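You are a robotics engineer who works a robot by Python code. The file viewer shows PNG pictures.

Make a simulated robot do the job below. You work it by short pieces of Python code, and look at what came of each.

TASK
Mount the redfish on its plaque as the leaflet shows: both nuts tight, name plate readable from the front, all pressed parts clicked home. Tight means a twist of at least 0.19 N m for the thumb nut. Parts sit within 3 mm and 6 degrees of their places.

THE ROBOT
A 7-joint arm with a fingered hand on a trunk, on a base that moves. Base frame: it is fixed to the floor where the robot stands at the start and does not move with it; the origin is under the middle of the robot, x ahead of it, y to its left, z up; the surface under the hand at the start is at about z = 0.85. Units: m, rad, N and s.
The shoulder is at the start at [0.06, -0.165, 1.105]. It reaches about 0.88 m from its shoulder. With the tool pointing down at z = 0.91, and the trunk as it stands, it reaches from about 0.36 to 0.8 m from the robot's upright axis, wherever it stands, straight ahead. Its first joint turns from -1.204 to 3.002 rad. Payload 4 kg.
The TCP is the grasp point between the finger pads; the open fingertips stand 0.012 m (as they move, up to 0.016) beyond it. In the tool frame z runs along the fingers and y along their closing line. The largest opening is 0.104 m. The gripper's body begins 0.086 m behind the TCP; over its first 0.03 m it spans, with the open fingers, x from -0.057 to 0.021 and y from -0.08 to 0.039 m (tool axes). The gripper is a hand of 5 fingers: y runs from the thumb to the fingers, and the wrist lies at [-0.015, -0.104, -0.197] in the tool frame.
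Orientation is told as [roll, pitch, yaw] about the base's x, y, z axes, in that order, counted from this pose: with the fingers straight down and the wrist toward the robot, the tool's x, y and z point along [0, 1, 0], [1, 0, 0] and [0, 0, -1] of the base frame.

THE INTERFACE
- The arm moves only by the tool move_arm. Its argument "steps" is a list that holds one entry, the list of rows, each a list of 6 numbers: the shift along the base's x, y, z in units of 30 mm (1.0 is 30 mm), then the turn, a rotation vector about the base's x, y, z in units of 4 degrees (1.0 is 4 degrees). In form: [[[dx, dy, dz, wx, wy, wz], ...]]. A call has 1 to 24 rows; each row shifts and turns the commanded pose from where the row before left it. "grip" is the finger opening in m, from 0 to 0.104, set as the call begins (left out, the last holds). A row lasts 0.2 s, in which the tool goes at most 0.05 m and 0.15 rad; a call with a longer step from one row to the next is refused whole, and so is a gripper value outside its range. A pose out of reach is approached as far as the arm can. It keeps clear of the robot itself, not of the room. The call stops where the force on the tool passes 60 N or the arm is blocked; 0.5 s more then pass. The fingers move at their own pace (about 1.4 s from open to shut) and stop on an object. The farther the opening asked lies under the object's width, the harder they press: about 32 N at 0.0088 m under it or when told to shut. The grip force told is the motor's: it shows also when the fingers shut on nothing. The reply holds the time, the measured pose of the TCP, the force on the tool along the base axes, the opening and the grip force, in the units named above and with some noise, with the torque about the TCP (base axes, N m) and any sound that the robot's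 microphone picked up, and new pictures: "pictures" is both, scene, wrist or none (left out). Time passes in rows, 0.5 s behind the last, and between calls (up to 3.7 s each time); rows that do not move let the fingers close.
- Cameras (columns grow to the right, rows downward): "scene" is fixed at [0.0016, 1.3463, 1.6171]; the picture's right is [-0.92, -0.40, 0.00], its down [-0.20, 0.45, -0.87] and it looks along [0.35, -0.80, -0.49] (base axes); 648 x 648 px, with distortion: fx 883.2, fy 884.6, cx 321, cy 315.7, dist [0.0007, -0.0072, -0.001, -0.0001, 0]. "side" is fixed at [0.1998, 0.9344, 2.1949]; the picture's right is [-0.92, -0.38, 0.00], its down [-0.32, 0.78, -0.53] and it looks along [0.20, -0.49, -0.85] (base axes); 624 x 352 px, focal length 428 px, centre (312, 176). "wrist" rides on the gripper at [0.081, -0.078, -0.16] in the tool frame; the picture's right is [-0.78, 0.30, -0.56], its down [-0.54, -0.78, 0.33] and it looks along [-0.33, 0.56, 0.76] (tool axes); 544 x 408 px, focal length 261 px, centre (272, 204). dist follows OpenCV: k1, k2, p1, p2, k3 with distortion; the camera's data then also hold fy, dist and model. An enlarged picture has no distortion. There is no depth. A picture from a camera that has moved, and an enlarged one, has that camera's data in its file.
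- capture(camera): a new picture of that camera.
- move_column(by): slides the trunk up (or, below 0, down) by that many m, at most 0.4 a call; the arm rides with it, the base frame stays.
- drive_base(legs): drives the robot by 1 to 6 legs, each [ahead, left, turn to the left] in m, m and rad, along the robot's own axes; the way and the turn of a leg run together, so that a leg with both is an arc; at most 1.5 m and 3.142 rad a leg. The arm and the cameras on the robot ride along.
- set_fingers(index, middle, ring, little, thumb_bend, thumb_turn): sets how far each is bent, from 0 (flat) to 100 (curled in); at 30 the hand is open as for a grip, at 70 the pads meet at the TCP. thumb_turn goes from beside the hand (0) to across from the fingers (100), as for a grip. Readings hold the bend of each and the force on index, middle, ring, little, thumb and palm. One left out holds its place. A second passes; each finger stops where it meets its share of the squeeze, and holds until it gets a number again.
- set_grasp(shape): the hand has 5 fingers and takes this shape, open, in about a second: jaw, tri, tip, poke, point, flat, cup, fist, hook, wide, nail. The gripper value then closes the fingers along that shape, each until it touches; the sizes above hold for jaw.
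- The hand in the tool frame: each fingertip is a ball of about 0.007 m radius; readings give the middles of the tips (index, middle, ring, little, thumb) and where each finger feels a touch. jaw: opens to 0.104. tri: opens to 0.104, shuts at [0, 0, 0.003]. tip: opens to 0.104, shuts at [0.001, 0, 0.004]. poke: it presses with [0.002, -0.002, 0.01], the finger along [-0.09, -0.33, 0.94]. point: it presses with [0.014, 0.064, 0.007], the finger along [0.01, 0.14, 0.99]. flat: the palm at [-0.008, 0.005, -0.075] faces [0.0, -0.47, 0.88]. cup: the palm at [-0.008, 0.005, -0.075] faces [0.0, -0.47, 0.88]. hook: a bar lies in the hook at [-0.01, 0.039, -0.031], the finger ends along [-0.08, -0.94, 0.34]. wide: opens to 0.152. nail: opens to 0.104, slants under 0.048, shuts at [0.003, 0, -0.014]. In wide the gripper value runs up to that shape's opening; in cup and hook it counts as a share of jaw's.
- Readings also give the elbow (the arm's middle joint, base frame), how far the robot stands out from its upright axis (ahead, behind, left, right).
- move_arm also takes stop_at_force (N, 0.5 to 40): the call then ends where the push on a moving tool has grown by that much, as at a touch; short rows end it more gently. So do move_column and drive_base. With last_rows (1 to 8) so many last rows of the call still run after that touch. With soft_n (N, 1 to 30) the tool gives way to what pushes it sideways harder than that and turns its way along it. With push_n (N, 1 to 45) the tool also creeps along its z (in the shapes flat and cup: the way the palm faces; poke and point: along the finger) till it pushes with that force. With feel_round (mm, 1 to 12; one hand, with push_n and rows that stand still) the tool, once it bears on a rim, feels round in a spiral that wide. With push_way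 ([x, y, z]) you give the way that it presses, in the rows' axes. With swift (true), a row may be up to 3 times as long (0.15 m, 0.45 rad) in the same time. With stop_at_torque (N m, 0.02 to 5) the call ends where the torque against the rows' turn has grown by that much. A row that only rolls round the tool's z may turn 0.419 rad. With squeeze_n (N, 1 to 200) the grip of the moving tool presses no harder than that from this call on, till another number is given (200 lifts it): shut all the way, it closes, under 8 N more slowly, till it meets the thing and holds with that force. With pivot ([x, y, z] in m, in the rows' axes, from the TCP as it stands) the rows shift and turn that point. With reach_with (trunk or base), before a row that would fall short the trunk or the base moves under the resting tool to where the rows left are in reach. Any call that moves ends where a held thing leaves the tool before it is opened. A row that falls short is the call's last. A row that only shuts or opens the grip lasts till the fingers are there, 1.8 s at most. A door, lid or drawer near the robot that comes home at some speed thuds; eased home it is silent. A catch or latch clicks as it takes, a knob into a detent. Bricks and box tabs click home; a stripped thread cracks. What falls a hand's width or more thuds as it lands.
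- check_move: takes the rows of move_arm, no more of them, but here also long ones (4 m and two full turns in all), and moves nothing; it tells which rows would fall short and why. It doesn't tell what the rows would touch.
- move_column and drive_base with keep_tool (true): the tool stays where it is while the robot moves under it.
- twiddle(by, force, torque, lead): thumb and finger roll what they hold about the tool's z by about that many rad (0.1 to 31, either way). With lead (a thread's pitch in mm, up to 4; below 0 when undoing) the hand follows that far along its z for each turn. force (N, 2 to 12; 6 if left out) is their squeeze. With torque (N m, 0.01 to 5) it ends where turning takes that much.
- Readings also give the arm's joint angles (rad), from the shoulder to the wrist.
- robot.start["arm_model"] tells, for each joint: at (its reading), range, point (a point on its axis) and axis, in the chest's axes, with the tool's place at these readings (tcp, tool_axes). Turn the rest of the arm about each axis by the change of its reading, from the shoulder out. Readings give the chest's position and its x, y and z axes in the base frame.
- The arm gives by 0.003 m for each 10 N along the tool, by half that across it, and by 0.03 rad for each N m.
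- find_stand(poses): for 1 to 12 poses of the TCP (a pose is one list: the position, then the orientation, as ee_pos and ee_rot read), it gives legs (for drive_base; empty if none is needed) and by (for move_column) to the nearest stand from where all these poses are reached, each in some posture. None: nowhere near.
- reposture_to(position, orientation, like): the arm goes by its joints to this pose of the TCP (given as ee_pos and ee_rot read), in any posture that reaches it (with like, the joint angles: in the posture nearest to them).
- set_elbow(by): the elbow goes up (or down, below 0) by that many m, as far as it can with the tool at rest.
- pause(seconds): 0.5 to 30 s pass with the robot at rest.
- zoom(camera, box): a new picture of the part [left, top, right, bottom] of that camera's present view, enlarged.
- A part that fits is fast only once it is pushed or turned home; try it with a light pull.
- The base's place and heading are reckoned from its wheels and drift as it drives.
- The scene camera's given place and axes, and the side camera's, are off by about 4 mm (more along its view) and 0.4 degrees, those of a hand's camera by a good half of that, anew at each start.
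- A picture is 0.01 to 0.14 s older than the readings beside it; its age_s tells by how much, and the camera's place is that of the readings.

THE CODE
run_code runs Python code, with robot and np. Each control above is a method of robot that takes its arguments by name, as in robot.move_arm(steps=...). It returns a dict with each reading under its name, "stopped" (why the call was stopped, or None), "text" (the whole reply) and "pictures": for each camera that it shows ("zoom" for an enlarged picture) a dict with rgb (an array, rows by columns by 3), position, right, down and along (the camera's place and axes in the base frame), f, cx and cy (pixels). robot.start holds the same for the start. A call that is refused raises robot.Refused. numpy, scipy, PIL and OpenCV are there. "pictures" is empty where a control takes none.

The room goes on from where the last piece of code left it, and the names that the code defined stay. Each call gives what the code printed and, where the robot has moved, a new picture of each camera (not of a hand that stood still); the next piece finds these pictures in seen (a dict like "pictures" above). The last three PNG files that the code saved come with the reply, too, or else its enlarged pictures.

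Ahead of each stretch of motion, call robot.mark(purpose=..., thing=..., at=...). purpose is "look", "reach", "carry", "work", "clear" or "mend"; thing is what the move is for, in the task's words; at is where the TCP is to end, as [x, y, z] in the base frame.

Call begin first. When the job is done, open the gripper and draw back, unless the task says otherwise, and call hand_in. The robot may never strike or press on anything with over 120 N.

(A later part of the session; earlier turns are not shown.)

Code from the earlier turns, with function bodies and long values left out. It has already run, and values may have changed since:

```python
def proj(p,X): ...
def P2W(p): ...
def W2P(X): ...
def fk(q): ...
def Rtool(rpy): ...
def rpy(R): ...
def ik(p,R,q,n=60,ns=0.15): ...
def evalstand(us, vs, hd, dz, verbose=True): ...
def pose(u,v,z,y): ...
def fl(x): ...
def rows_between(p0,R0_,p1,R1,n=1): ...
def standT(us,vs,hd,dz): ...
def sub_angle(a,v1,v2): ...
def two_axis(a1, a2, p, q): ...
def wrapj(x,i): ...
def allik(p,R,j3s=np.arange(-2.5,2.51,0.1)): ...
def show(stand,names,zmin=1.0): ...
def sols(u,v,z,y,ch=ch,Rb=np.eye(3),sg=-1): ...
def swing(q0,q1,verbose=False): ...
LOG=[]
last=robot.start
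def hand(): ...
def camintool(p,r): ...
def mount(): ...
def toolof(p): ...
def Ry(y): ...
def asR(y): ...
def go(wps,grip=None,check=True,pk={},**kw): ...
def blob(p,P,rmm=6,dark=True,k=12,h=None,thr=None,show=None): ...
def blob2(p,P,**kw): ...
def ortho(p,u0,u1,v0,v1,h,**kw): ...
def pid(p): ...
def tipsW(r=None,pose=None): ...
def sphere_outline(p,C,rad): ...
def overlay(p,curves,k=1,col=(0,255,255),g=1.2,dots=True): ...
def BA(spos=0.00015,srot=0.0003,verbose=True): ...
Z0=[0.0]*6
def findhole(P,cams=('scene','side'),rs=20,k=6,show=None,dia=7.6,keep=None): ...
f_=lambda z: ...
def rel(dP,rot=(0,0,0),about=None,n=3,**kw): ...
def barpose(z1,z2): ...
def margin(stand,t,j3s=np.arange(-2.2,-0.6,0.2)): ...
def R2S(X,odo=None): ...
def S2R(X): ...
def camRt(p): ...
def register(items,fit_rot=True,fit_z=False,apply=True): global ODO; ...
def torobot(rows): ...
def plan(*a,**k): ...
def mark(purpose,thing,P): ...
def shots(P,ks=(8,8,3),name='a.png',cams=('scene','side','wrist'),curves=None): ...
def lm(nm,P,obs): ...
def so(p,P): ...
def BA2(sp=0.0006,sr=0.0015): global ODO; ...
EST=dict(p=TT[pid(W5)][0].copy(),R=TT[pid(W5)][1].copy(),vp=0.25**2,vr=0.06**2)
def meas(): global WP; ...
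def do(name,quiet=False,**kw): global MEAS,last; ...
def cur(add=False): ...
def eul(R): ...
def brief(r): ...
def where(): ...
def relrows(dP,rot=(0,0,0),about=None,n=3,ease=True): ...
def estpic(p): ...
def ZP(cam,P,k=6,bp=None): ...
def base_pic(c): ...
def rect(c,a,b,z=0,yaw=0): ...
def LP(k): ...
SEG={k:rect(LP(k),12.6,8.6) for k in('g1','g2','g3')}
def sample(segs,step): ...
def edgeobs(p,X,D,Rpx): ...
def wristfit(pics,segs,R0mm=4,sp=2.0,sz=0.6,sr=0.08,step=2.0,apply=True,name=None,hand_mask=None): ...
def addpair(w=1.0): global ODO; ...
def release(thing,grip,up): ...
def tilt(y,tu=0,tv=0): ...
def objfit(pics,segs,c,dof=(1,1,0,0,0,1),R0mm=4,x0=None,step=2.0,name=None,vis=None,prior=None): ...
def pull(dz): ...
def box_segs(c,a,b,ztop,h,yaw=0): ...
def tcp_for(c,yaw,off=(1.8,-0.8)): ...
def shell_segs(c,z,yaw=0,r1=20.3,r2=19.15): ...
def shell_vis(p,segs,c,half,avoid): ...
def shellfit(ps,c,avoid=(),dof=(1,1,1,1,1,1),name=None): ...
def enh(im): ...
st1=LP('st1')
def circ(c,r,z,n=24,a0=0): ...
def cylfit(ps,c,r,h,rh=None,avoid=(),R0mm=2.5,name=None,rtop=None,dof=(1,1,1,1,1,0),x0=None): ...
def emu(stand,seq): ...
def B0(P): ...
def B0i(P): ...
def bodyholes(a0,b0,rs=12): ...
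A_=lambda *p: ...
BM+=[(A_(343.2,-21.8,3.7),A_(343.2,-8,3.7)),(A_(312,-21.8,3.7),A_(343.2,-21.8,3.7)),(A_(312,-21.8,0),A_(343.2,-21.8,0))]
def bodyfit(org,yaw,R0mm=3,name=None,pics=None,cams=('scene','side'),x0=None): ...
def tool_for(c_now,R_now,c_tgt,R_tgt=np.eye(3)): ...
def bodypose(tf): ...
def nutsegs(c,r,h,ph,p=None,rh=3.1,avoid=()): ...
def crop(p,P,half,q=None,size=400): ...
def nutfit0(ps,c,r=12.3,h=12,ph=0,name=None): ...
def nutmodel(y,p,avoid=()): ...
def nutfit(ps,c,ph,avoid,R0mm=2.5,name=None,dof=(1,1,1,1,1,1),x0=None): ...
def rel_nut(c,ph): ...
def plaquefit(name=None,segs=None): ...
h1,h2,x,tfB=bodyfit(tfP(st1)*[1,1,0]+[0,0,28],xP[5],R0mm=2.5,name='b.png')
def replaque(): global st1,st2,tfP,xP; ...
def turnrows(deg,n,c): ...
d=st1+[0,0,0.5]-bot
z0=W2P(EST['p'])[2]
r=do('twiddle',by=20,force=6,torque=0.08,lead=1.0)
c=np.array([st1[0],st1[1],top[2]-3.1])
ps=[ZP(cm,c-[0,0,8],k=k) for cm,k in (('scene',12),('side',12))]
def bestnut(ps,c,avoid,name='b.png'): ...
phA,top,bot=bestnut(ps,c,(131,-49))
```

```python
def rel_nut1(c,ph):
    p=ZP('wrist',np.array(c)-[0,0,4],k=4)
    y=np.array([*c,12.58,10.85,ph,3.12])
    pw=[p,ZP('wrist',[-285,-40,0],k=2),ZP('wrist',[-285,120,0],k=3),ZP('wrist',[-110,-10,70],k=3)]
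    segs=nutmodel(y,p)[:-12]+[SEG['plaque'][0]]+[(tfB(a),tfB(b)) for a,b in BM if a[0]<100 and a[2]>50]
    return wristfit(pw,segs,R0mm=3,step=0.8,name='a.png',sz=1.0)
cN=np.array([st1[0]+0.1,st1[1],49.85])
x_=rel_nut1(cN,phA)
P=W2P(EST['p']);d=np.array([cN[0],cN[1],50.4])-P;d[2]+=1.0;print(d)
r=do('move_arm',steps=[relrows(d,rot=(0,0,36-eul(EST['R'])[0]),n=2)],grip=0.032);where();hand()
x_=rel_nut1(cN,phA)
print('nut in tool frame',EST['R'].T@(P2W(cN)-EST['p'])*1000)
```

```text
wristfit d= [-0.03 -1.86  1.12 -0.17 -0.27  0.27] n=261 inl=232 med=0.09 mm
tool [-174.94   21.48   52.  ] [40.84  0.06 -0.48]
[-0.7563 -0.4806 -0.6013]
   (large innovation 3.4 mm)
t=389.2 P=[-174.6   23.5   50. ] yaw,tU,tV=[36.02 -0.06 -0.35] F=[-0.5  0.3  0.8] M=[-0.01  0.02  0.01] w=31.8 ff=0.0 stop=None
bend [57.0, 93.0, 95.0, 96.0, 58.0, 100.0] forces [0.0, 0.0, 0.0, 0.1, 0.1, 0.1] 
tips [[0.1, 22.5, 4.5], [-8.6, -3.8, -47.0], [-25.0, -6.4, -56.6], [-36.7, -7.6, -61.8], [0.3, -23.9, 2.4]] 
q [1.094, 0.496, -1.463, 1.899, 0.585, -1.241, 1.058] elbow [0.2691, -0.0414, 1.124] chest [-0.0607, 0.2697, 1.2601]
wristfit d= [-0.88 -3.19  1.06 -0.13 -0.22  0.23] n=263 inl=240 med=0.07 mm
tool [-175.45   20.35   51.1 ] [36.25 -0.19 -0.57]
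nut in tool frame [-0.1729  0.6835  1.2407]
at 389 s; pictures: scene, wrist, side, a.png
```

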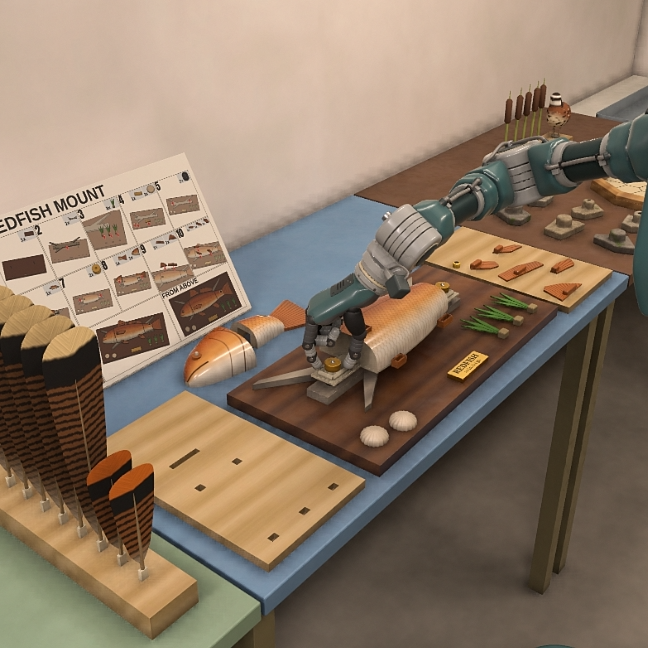

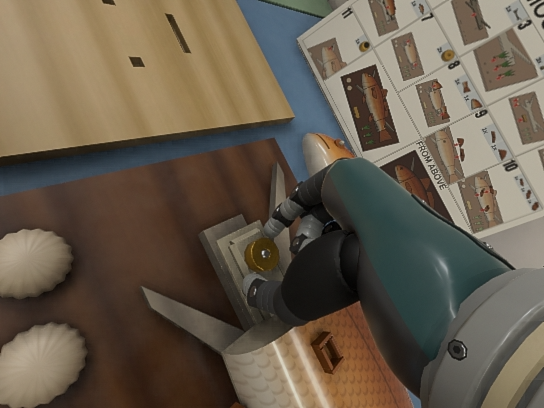

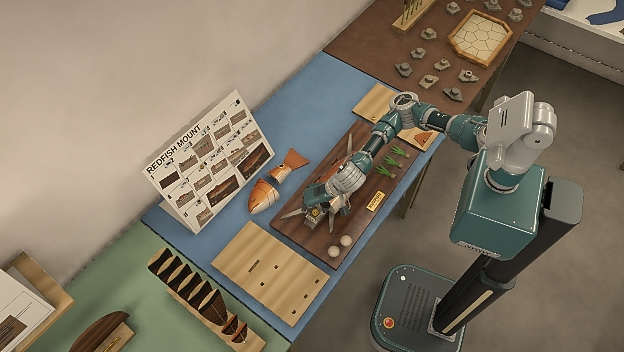

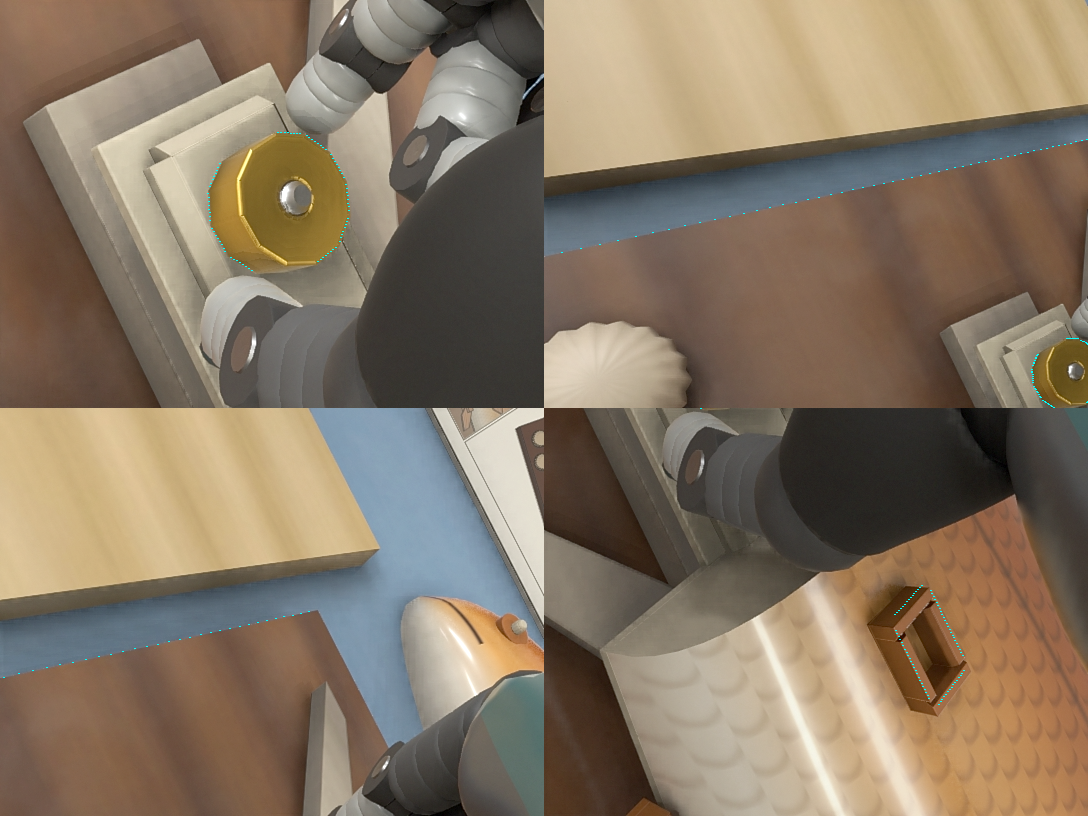

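```python
addpair()
r=do('move_arm',steps=[[Z0]],grip=0.0,squeeze_n=28);hand()
m0=r['moment'][2]
r=do('move_arm',steps=[turnrows(-48,24,cN)],stop_at_torque=float(np.clip(0.25-m0,0.22,0.31)));where();hand();print([l for l in r['text'].split('\n') if 'heard' in l or 'moment' in l])
ps=shots([st1[0],st1[1],45],ks=(12,12,4))
ya=eul(EST['R'])[0]
ph,top,bot=bestnut(ps[:2],cN,(90+ya,-90+ya),name=None);print('phase',ph%30,'was',phA%30)
```

```text
odo turn -0.020 dz 0.21 res [[-0.9, -0.7, 0.1], [0.5, 0.7, 0.2], [-0.6, -1.0, 0.0], [1.0, 1.0, -1.0]]
t=390.3 P=[-175.    20.9   51.9] yaw,tU,tV=[36.28  0.05 -0.09] F=[ 1.2  2.6 10.8] M=[ 0.27  0.22 -0.09] w=15.4 ff=16.0 stop=None
   > mean force: [0.47, -0.01, 1.56]
bend [67.0, 94.0, 96.0, 97.0, 63.0, 100.0] forces [0.0, 0.1, 0.1, 0.0, 0.1, 0.0] 
tips [[1.3, 11.2, 3.5], [-8.9, -3.0, -49.3], [-25.4, -6.9, -57.4], [-35.9, -8.2, -63.5], [0.1, -14.8, 2.0]] 
q [1.096, 0.496, -1.461, 1.899, 0.583, -1.241, 1.058] elbow [0.2691, -0.0414, 1.124] chest [-0.0607, 0.2697, 1.2602]
t=395.8 P=[-170.8   24.9   59.1] yaw,tU,tV=[-12.25   0.51  -0.12] F=[ 8.1  6.1 17.9] M=[ 0.22 -0.02  0.07] w=2.5 ff=27.6 stop=None
   > touch: [[-0.0014, 0.0046, 0.0097], -, -, -, [-0.0098, -0.0114, 0.0095]]
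bend [71.0, 100.0, 100.0, 100.0, 67.0, 100.0] forces [60.4, 0.1, 0.0, 0.1, 23.6, 0.1] 
tips [[2.2, 3.7, 3.0], [-8.1, -2.2, -57.9], [-24.4, -5.6, -64.8], [-37.1, -5.1, -70.6], [-8.3, -8.3, 0.9]] 
q [1.023, 0.244, -1.379, 1.773, 0.401, -1.871, 1.728] elbow [0.2804, 0.0405, 1.0914] chest [-0.0639, 0.2682, 1.2605]
['moment: [-0.07, -0.21, 0.07]']
objfit [ 0.63 -0.   -0.66  0.39  4.62  7.52] ['scene n=101 inl=82 med=0.10', 'side n=95 inl=77 med=0.11']
top [-175.07   20.99   49.19] bottom [-175.95   21.01   38.38]
objfit [ 0.69  0.05 -0.77  0.1   5.53 -1.53] ['scene n=96 inl=75 med=0.12', 'side n=89 inl=74 med=0.10']
top [-175.01   21.05   49.08] bottom [-176.05   21.08   38.28]
objfit [ 0.38 -0.11 -0.28  3.41  3.41 -6.32] ['scene n=102 inl=80 med=0.09', 'side n=90 inl=77 med=0.10']
top [-175.32   20.89   49.57] bottom [-175.93   21.57   38.76]
objfit [ 0.4  -0.12 -0.34  1.87  3.2   2.81] ['scene n=94 inl=78 med=0.10', 'side n=100 inl=81 med=0.11']
top [-175.3    20.88   49.51] bottom [-175.92   21.22   38.68]
phase 11.28465898694595 was 19.195876952755324
at 396 s; pictures: scene, wrist, side, a.png
```

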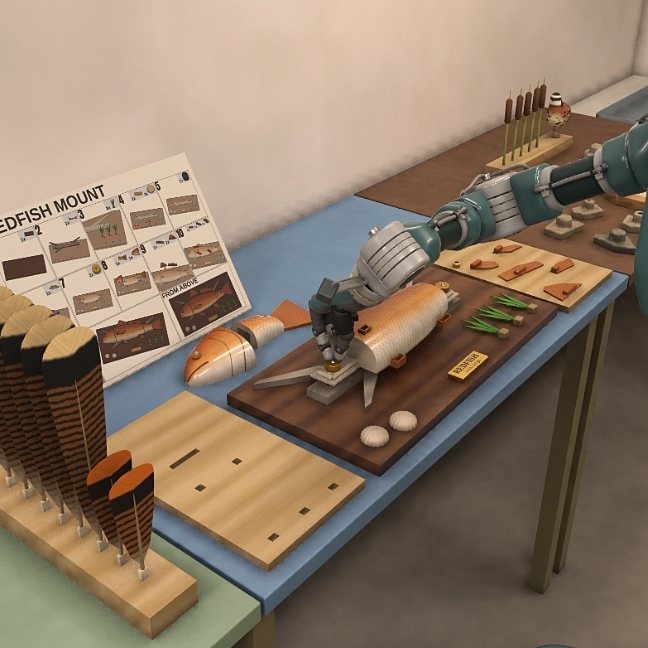

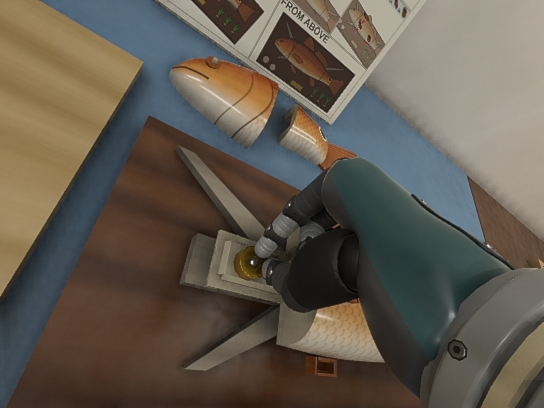

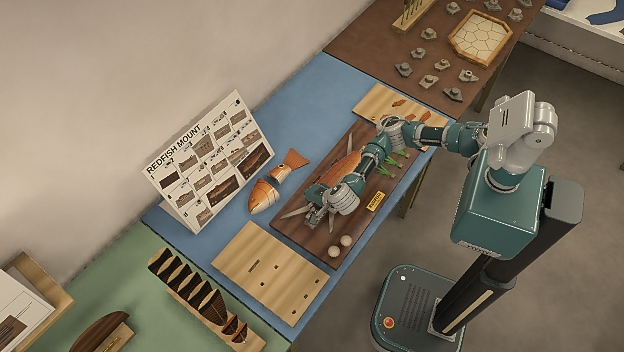

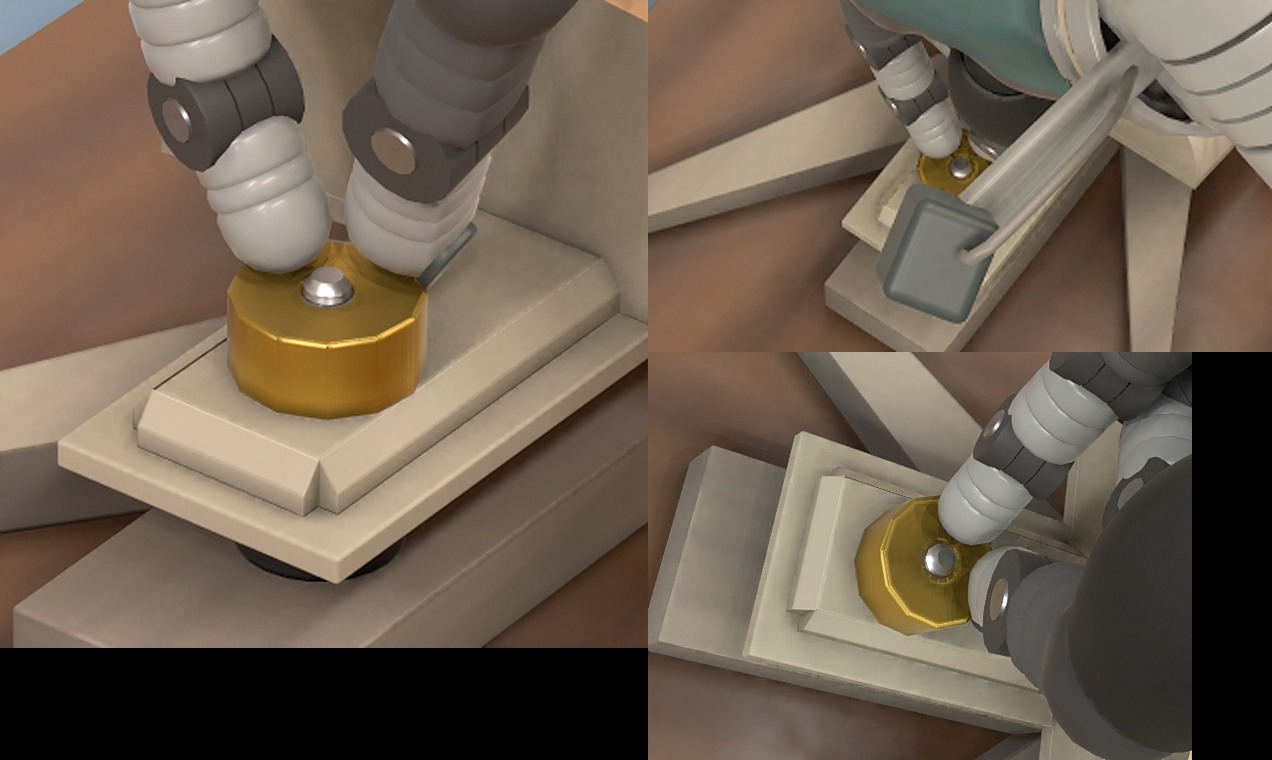

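```python
def nutphase(p,c,ph0=0):
    best=[]
    for ph in np.arange(0,30,3.0):
        top,bot,hole=nutsegs(c,12.58,10.85,ph)
        segs=[bot[i] for i in shell_vis(p,bot,np.array(c),65,())]
        X,D=sample(segs,0.5);sc=p['f']/np.linalg.norm(P2W(X)-camRt(p)[1],axis=1)/1000
        m,n,ok=edgeobs(p,X,D,np.maximum(1.0*sc,2));r=(((proj(p,P2W(X))-m)*n).sum(1)/sc)[ok]
        A=np.c_[n[ok],np.ones(ok.sum())];r2=r-A@np.linalg.lstsq(A,r,rcond=None)[0]
        best.append((np.median(np.abs(r2)).round(3),ph))
    return sorted(best)[:4]
print(nutphase(ps[0],[-175.58,21.0,49.87]))
print([l[2]['ft_force'] for l in LOG[-3:]])
```

```text
[(np.float64(0.017), np.float64(6.0)), (np.float64(0.027), np.float64(9.0)), (np.float64(0.049), np.float64(3.0)), (np.float64(0.058), np.float64(12.0))]
[[0.4, 0.4, 0.8], [2.2, -1.8, 10.8], [4.1, -9.3, 17.9]]
at 396 s; pictures: none, as the robot has not moved
```

```python
mark('mend','thumb nut',[cN[0],cN[1],49.0])
rows=relrows([0,0,9],n=1)+relrows([0,0,3],rot=(0,0,4),n=1)+relrows([0,0,0],rot=(0,0,16),n=2)+relrows([0,0,-5],rot=(0,0,14),n=2)
r=do('move_arm',steps=[rows],grip=0.033);where();hand()
phA=7.0
x_=rel_nut1(cN,phA);addpair()
print('nut in tool frame',EST['R'].T@(P2W(cN)-EST['p'])*1000)
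ps=[ZP(cm,cN-[0,0,8],k=k) for cm,k in (('scene',12),('side',12))];print(nutphase(ps[0],[-175.58,21.0,49.87]))
replaque()
```

```text
t=397.4 P=[-173.3   21.6   58.1] yaw,tU,tV=[22.05  0.23 -0.04] F=[-0.6  0.5  0.5] M=[ 0.   -0.01  0.01] w=35.2 ff=0.0 stop=None
bend [57.0, 93.0, 95.0, 96.0, 57.0, 100.0] forces [0.0, 0.1, 0.0, 0.0, 0.0, 0.0] 
tips [[-0.3, 23.9, 4.6], [-8.9, -2.6, -47.4], [-24.9, -6.6, -54.9], [-35.9, -8.9, -61.7], [0.1, -25.2, 3.1]] 
q [1.073, 0.433, -1.433, 1.909, 0.496, -1.45, 1.283] elbow [0.275, -0.0192, 1.1141] chest [-0.0625, 0.2683, 1.2598]
wristfit d= [-1.23  0.1  -0.79 -0.03 -0.09 -0.09] n=293 inl=276 med=0.05 mm
tool [-174.52   21.68   57.31] [21.96  0.21 -0.14]
odo turn -0.013 dz 0.11 res [[-1.2, -0.6, 0.1], [0.3, 0.8, 0.1], [-0.9, -1.0, -0.1], [0.8, 1.0, -1.1], [1.0, -0.1, 0.7]]
nut in tool frame [ 1.3768 -0.2065  7.4507]
[(np.float64(0.014), np.float64(6.0)), (np.float64(0.03), np.float64(3.0)), (np.float64(0.038), np.float64(9.0)), (np.float64(0.057), np.float64(0.0))]
objfit [2.61 1.03 0.   0.   0.   0.16] ['scene n=40 inl=40 med=0.06', 'scene n=46 inl=46 med=0.02', 'scene n=56 inl=56 med=0.02', 'scene n=46 inl=46 med=0.03', 'scene n=40 inl=37 med=0.07', 'side n=66 inl=66 med=0.00', 'side n=62 inl=58 med=0.01', 'side n=64 inl=59 med=0.01', 'side n=36 inl=36 med=0.02', 'side n=68 inl=62 med=0.10']
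studs [-175.6923   20.6808   52.3328] [145.6921  21.6625  52.334 ]
at 397 s; pictures: scene, wrist, side, a.png
```

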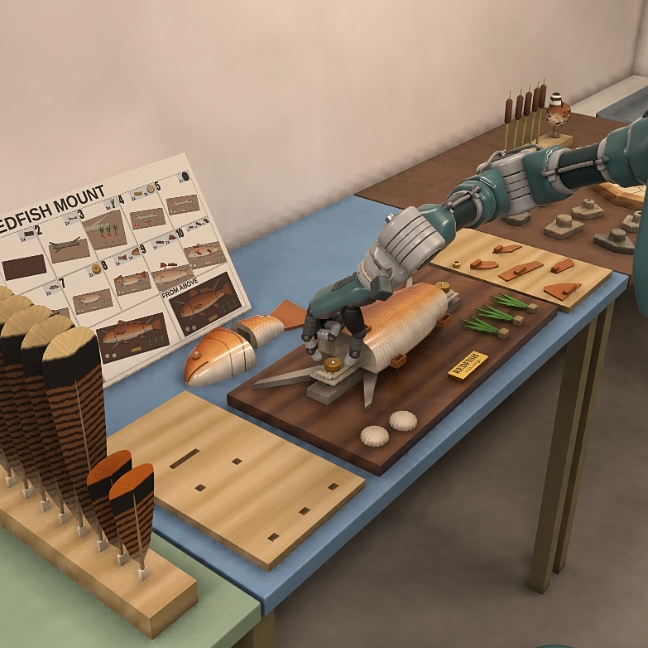

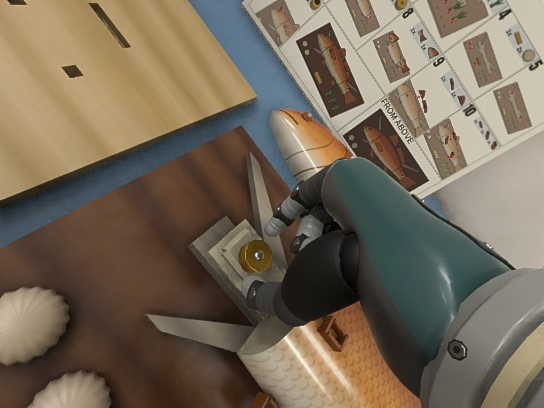

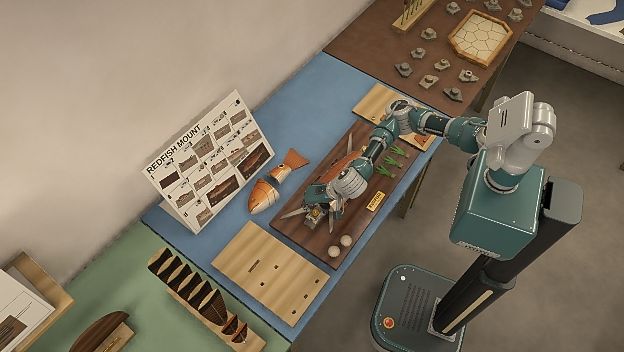

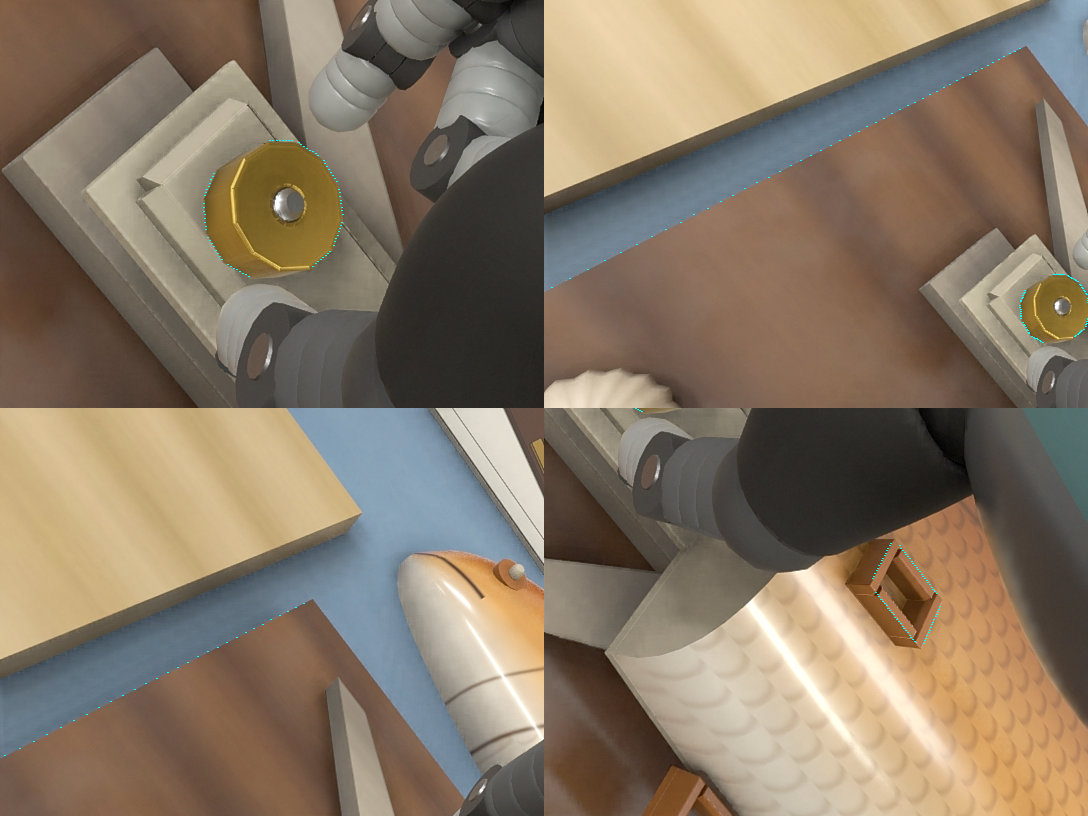

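```python
cN=np.array([st1[0]+0.1,st1[1],49.85]);phA=6.0
P=W2P(EST['p']);d=np.array([cN[0],cN[1],48.9])-P;print(d)
r=do('move_arm',steps=[relrows(d,rot=(0,0,-0.5),n=2)]);where()
x_=rel_nut1(cN,phA)
o=EST['R'].T@(P2W(cN)-EST['p'])*1000;print('nut in tool frame',o)
if o[2]<0 and abs(o[0])<1.8:
    r=do('move_arm',steps=[[Z0]],grip=0.0,squeeze_n=26);hand()
ps=shots([st1[0],st1[1],45],ks=(12,12,4))
```

```text
[-1.0742 -0.9953 -8.4061]
t=398.2 P=[-175.7   20.7   48.9] yaw,tU,tV=[21.5   0.11 -0.09] F=[-0.3 -0.2  0.8] M=[-0.03  0.02 -0.01] w=35.2 ff=0.0 stop=None
wristfit d= [-1.08 -0.5  -0.39 -0.1  -0.16  0.04] n=274 inl=255 med=0.06 mm
tool [-176.77   20.19   48.47] [21.55  0.01 -0.25]
nut in tool frame [-1.2812  0.026  -1.3793]
t=399.5 P=[-175.9   20.2   50.6] yaw,tU,tV=[21.47  0.16  0.12] F=[ 2.   0.7 12. ] M=[ 0.13  0.02 -0.02] w=8.2 ff=9.4 stop=None
   > mean force: [-0.61, -0.48, 2.06]
bend [63.0, 93.0, 95.0, 96.0, 65.0, 100.0] forces [0.0, 0.0, 0.0, 0.0, 0.1, 0.1] 
tips [[0.6, 13.2, 5.3], [-8.9, -2.6, -47.4], [-24.9, -6.6, -54.9], [-35.9, -8.9, -61.7], [0.2, -16.9, 3.6]] 
q [1.061, 0.424, -1.436, 1.894, 0.482, -1.443, 1.292] elbow [0.2697, -0.018, 1.1072] chest [-0.0629, 0.2693, 1.2597]
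at 400 s; pictures: scene, wrist, side, a.png
```

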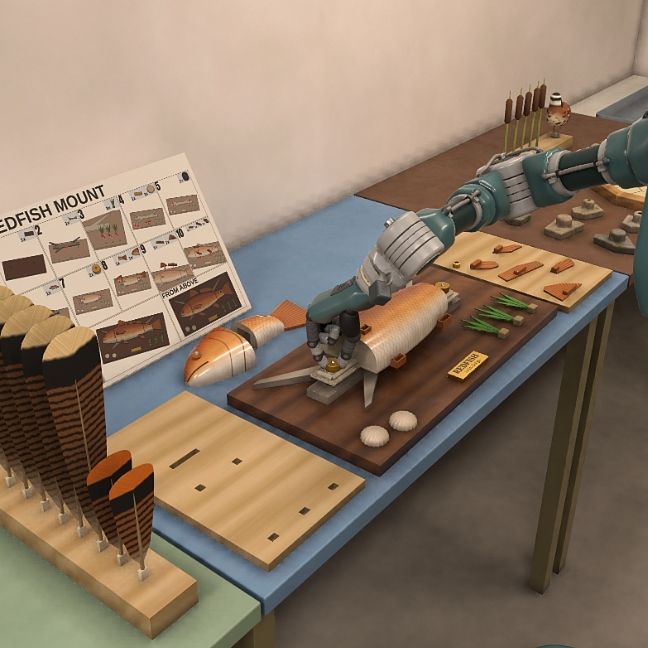

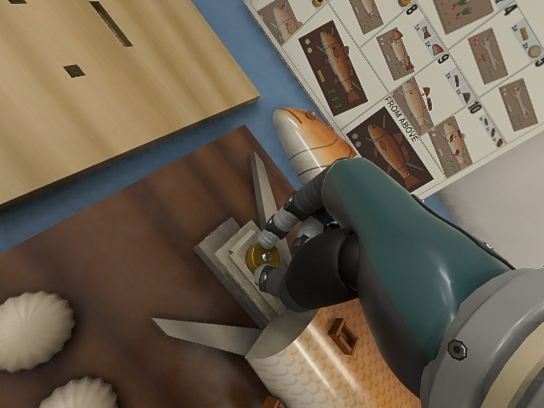

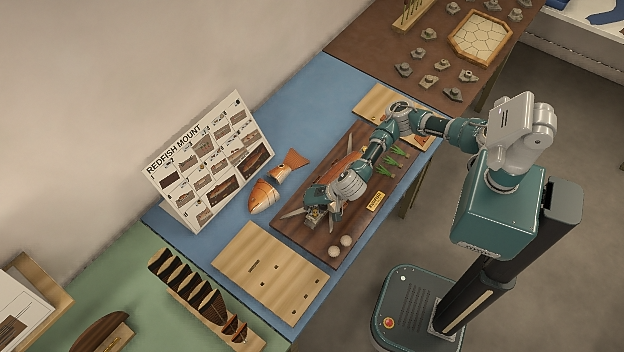

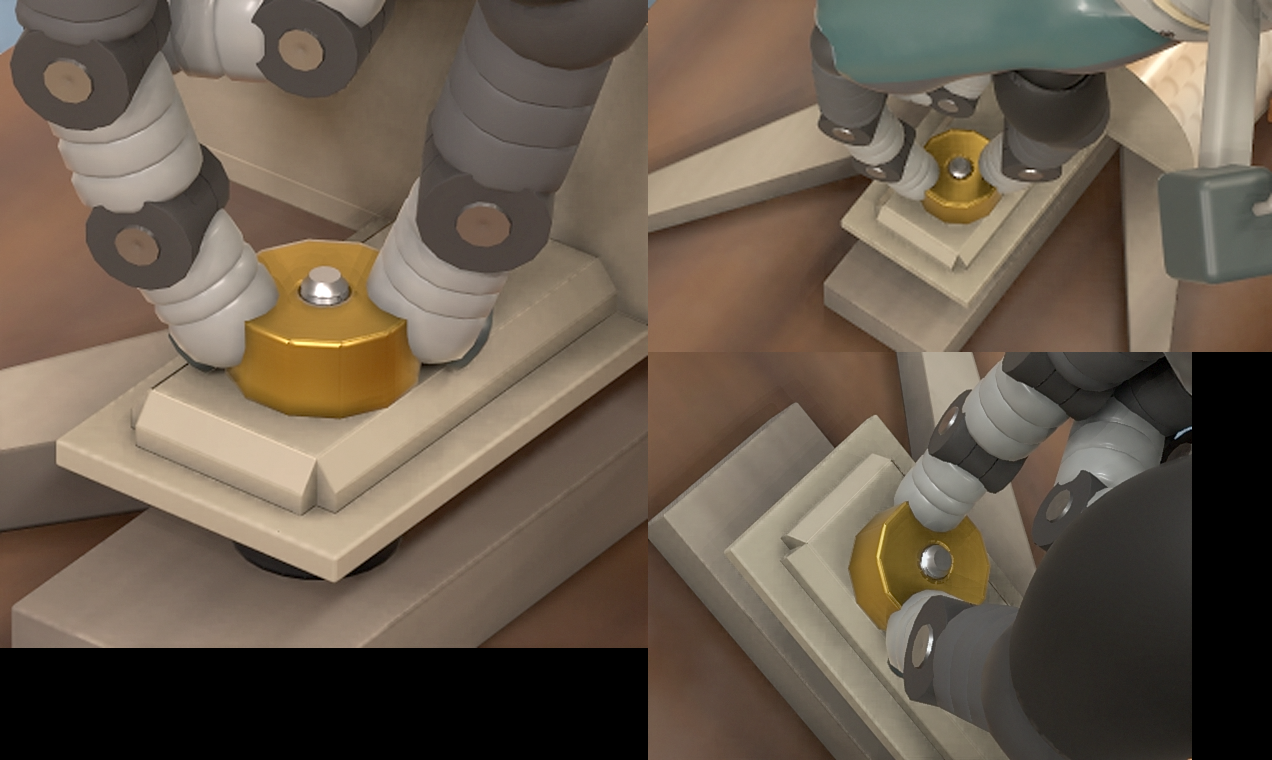

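```python
print(last['text'])
r=do('pause',seconds=0.5);hand();print(r['text'])
ps=shots([st1[0],st1[1],45],ks=(16,16,5))
```

```text
t: 399.5
ee_pos: [0.4423, 0.3231, 0.9197]
ee_rot: [0.0, -0.003, 0.141]
ft_force: [0.2, -2.1, 12.0]
mean force: [-0.61, -0.48, 2.06]
moment: [-0.01, -0.13, -0.02]
gripper_width: 0.0082
finger_force: 9.4
shape: tip
bend: [63.0, 93.0, 95.0, 96.0, 65.0, 100.0]
finger forces: [0.0, 0.0, 0.0, 0.0, 0.1, 0.1]
fingertips: [[0.0006, 0.0132, 0.0053], [-0.0089, -0.0026, -0.0474], [-0.0249, -0.0066, -0.0549], [-0.0359, -0.0089, -0.0617], [0.0002, -0.0169, 0.0036]]
joint angles: [1.061, 0.424, -1.436, 1.894, 0.482, -1.443, 1.292]
elbow: [0.2697, -0.018, 1.1072]
joints allow a turn about the tool's z of: [1.92, -3.84]
trunk travel left (down, up): [-0.755, 0.155]
robot x, y, heading: [-0.0651, 0.2684, -0.008]
stands out: [0.552, 0.24, 0.24, 0.352]
chest position: [-0.0629, 0.2693, 1.2597]
chest axes: [[1.0, -0.0084, -0.0019], [0.0084, 1.0, 0.0018], [0.0018, -0.0018, 1.0]]
t=400.5 P=[-179.9   19.7   52.2] yaw,tU,tV=[21.82  0.23  0.4 ] F=[-4.3 -0.7  2.9] M=[ 0.08 -0.   -0.05] w=5.5 ff=26.1 stop=None
   > mean force: [0.05, 3.35, 5.66]
   > touch: [[0.0018, 0.0088, 0.0053], -, -, -, [-0.012, -0.0094, 0.0007]]
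bend [69.0, 98.0, 100.0, 100.0, 67.0, 100.0] forces [31.7, 0.0, 0.0, 0.1, 25.0, 0.1] 
tips [[2.4, 9.7, 3.2], [-9.3, -3.5, -55.8], [-25.2, -6.5, -62.8], [-36.2, -7.2, -68.7], [-12.9, -9.5, 1.8]] 
q [1.059, 0.424, -1.436, 1.897, 0.478, -1.44, 1.295] elbow [0.2697, -0.018, 1.1072] chest [-0.0628, 0.2701, 1.2604]
t: 400.5
ee_pos: [0.4423, 0.325, 0.9209]
ee_rot: [0.006, -0.006, 0.147]
ft_force: [0.3, 4.4, 2.9]
mean force: [0.05, 3.35, 5.66]
moment: [-0.02, -0.08, -0.05]
gripper_width: 0.0055
finger_force: 26.1
shape: tip
bend: [69.0, 98.0, 100.0, 100.0, 67.0, 100.0]
finger forces: [31.7, 0.0, 0.0, 0.1, 25.0, 0.1]
fingertips: [[0.0024, 0.0097, 0.0032], [-0.0093, -0.0035, -0.0558], [-0.0252, -0.0065, -0.0628], [-0.0362, -0.0072, -0.0687], [-0.0129, -0.0095, 0.0018]]
touch: [[0.0018, 0.0088, 0.0053], -, -, -, [-0.012, -0.0094, 0.0007]]
joint angles: [1.059, 0.424, -1.436, 1.897, 0.478, -1.44, 1.295]
elbow: [0.2697, -0.018, 1.1072]
trunk travel left (down, up): [-0.755, 0.155]
robot x, y, heading: [-0.0651, 0.2685, -0.006]
stands out: [0.551, 0.24, 0.24, 0.35]
chest position: [-0.0628, 0.2701, 1.2604]
chest axes: [[1.0, -0.0076, -0.0021], [0.0076, 1.0, 0.0008], [0.0021, -0.0008, 1.0]]
at 401 s; pictures: scene, wrist, side, a.png
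```

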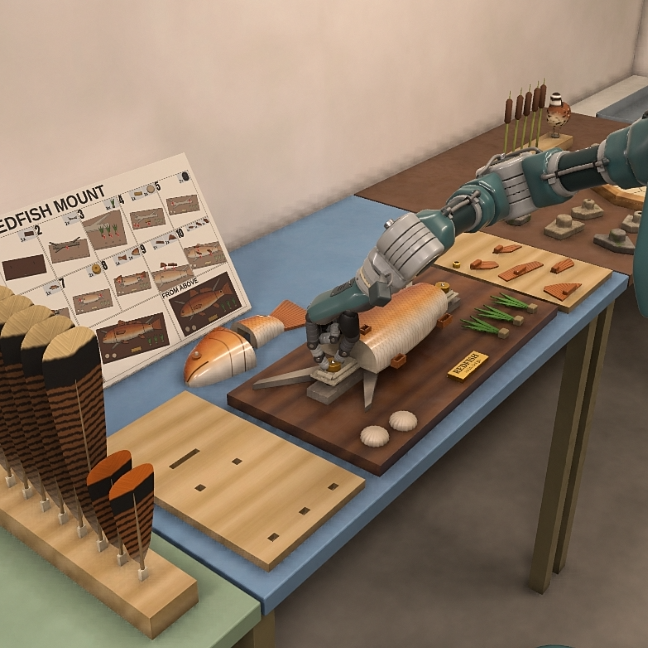

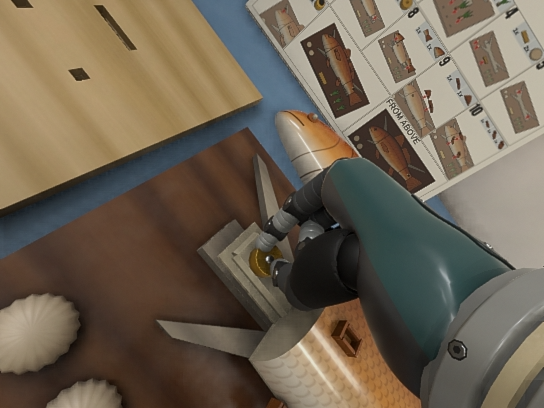

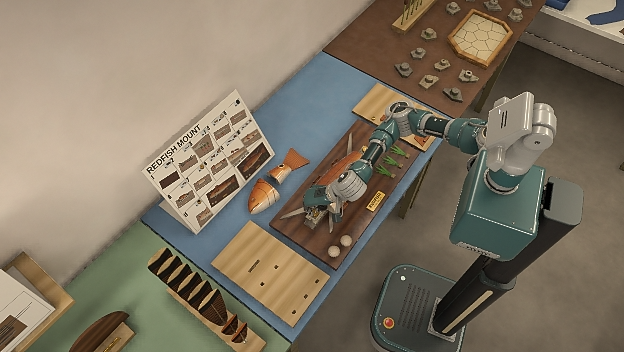

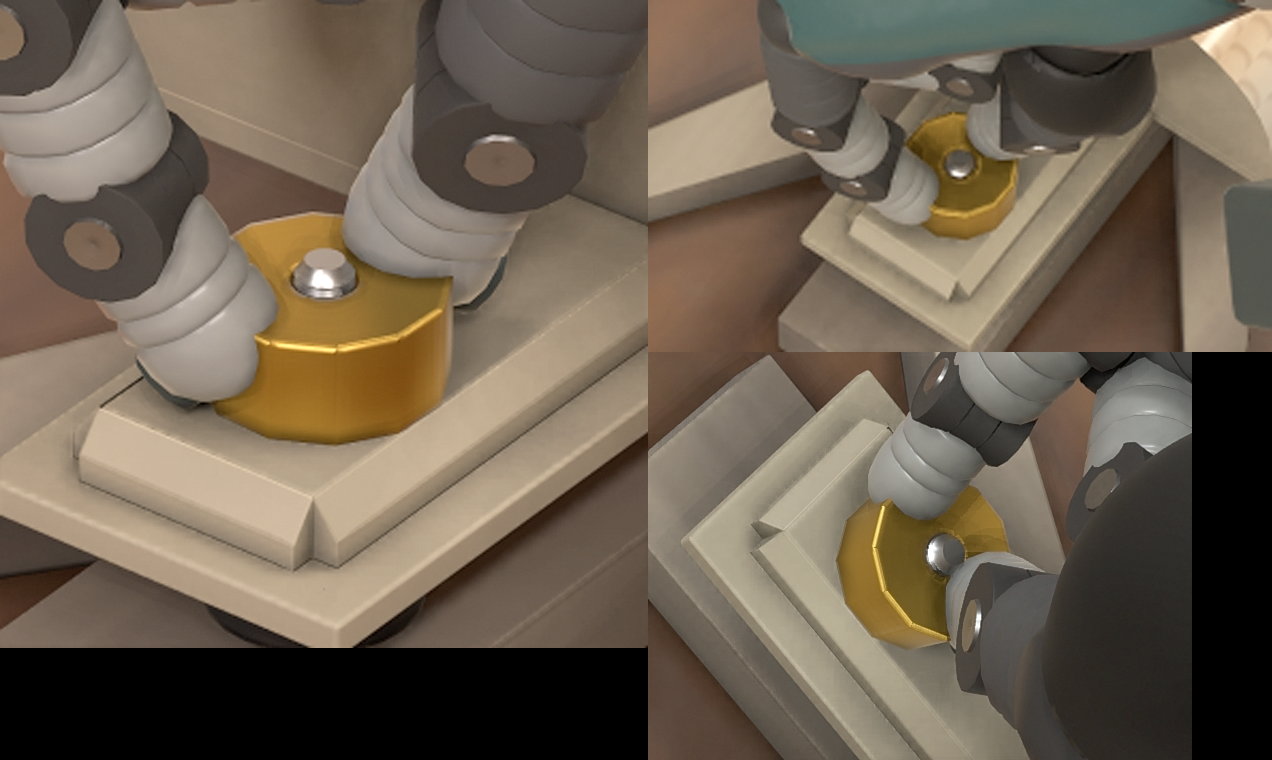

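```python
r=do('move_arm',steps=[[Z0]],grip=0.034);hand()
ps=[ZP(cm,cN-[0,0,8],k=k) for cm,k in (('scene',12),('side',12))];print(nutphase(ps[0],[-175.58,20.8,49.87]))
replaque()
ph,top,bot=bestnut(ps,[st1[0],st1[1],49.9],(111,-69));print('phase',ph%30,'bottom',bot)
x_=rel_nut1(top,ph)
```

```text
t=402.8 P=[-180.9   17.8   52.3] yaw,tU,tV=[21.93  0.05  0.21] F=[-0.6 -0.   0.5] M=[-0.    0.01  0.01] w=36.7 ff=0.1 stop=None
   > mean force: [1.08, 0.58, 1.48]
bend [56.0, 93.0, 95.0, 96.0, 55.0, 100.0] forces [0.0, 0.1, 0.0, 0.1, 0.0, 0.0] 
tips [[-0.2, 24.1, 4.5], [-8.3, -3.4, -48.1], [-24.3, -7.0, -55.3], [-35.7, -8.7, -61.7], [0.4, -27.3, 2.7]] 
q [1.061, 0.414, -1.435, 1.895, 0.483, -1.45, 1.292] elbow [0.2726, -0.0165, 1.1055] chest [-0.0618, 0.2695, 1.2603]
[(np.float64(0.043), np.float64(24.0)), (np.float64(0.045), np.float64(21.0)), (np.float64(0.056), np.float64(18.0)), (np.float64(0.056), np.float64(27.0))]
objfit [2.71 0.99 0.   0.   0.   0.17] ['scene n=40 inl=40 med=0.05', 'scene n=46 inl=46 med=0.02', 'scene n=56 inl=56 med=0.02', 'scene n=46 inl=46 med=0.06', 'scene n=39 inl=32 med=0.03', 'side n=66 inl=66 med=0.01', 'side n=62 inl=57 med=0.01', 'side n=72 inl=62 med=0.01', 'side n=36 inl=36 med=0.01', 'side n=77 inl=69 med=0.18']
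studs [-175.602    20.6141   52.3328] [145.7823  21.6284  52.334 ]
objfit [ 0.12  0.22 -0.05  0.77  0.73 -3.92] ['scene n=116 inl=104 med=0.07', 'side n=117 inl=97 med=0.16']
top [-175.48   20.83   49.85] bottom [-175.61   20.98   39.01]
objfit [ 0.24  0.21 -0.11  0.43  0.64 13.2 ] ['scene n=115 inl=109 med=0.06', 'side n=126 inl=96 med=0.12']
top [-175.37   20.82   49.79] bottom [-175.5    20.89   38.94]
objfit [ 0.16  0.17 -0.04  0.88  0.83  2.37] ['scene n=107 inl=99 med=0.08', 'side n=107 inl=85 med=0.15']
top [-175.44   20.79   49.86] bottom [-175.6    20.95   39.01]
objfit [ 0.17  0.18 -0.05  0.84  0.9   0.13] ['scene n=107 inl=99 med=0.07', 'side n=107 inl=82 med=0.16']
top [-175.43   20.8    49.85] bottom [-175.6    20.96   39.  ]
phase 22.506469399649827 bottom [-175.5998   20.9559   38.9983]
wristfit d= [-0.39  0.82  0.33 -0.08 -0.16 -0.02] n=318 inl=298 med=0.08 mm
tool [-181.29   18.64   52.64] [21.9  -0.03  0.04]
at 403 s; pictures: scene, wrist, side, b.png, a.png
```

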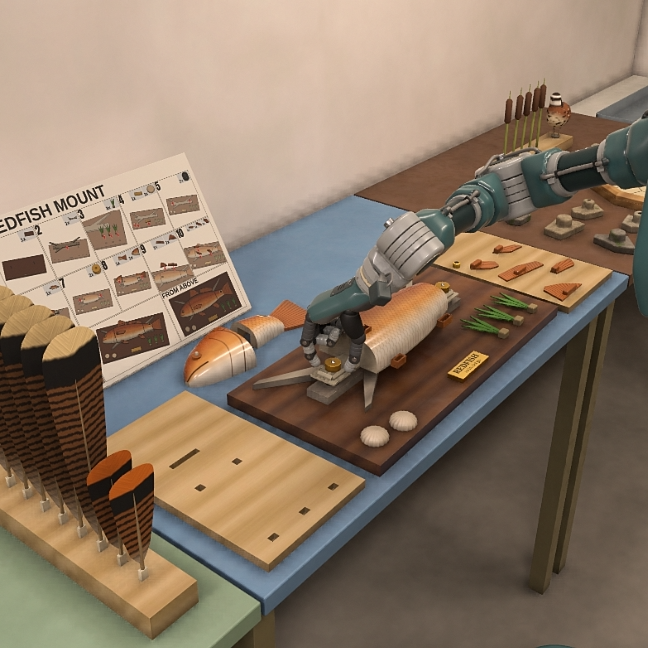

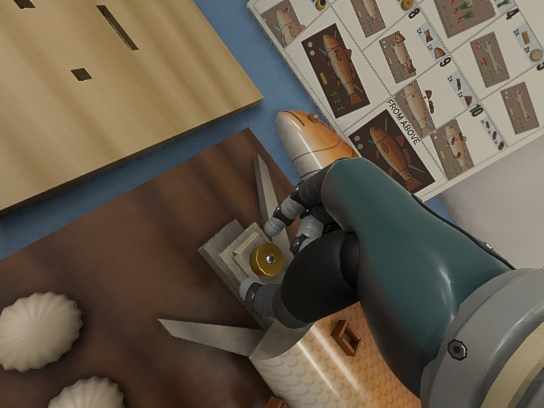

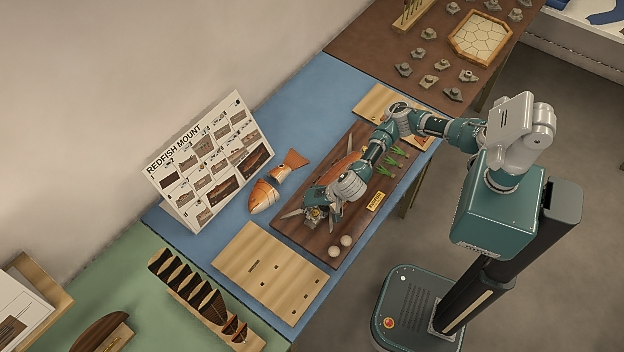

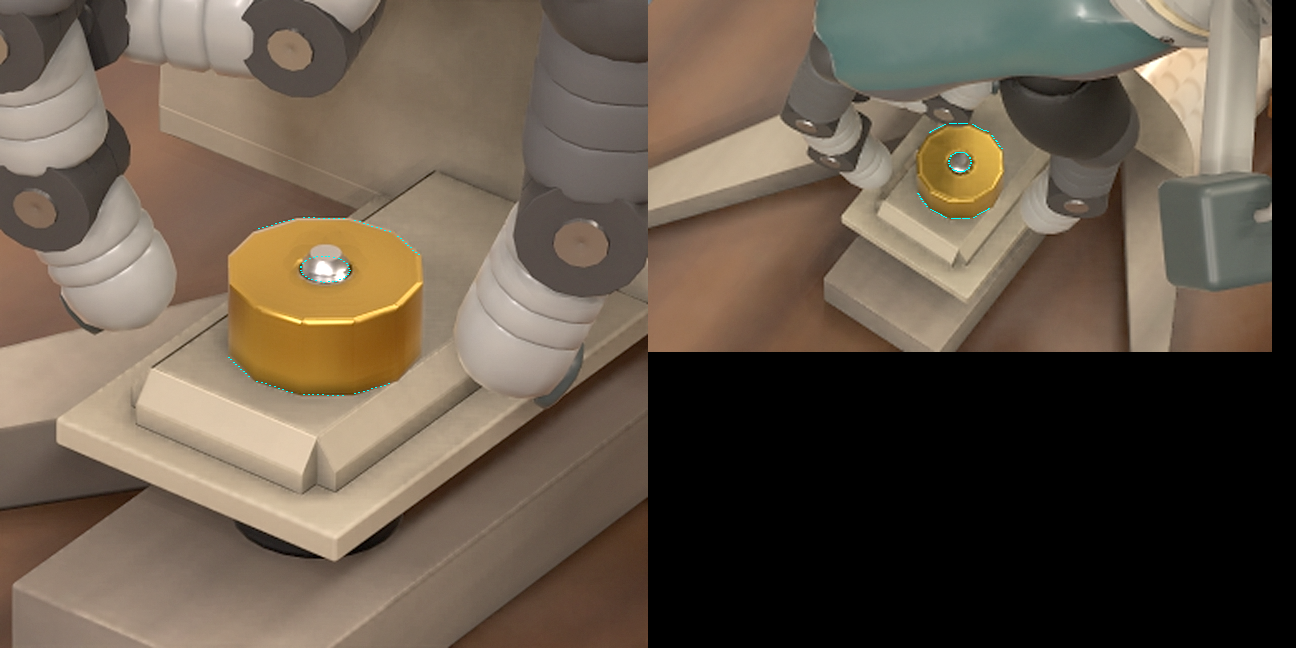

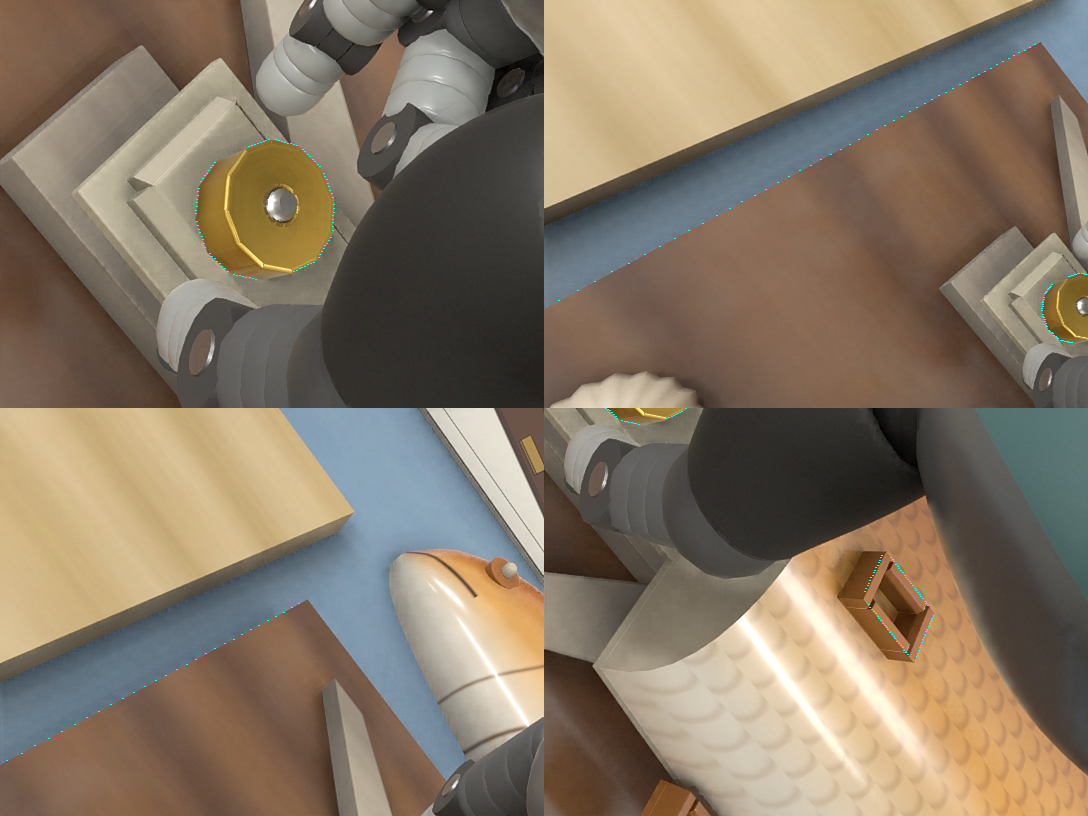

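```python
cN=np.array([-175.55,20.8,49.85]);phA=22.5
P=W2P(EST['p']);d=np.array([cN[0],cN[1],50.6])-P;print(d)
r=do('move_arm',steps=[relrows(d,rot=(0,0,8-eul(EST['R'])[0]),n=3)]);where()
x_=rel_nut1(cN,phA)
o=EST['R'].T@(P2W(cN)-EST['p'])*1000;print('nut in tool frame',o)
ps=shots([cN[0],cN[1],45],ks=(14,14,5),name='b.png')
```

```text
[ 5.7388  2.1609 -2.0427]
   (large innovation 6.2 mm)
t=403.9 P=[-170.6   22.2   47.4] yaw,tU,tV=[7.9  0.05 0.04] F=[-0.3  0.7 -0.5] M=[-0.06 -0.04  0.01] w=34.8 ff=0.1 stop=None
wristfit d= [-0.06  0.93 -0.86 -0.03 -0.12 -0.1 ] n=250 inl=234 med=0.09 mm
tool [-170.65   23.1    46.53] [ 7.8   0.02 -0.08]
nut in tool frame [ 5.1604 -1.6102 -3.3234]
at 404 s; pictures: scene, wrist, side, a.png, b.png
```

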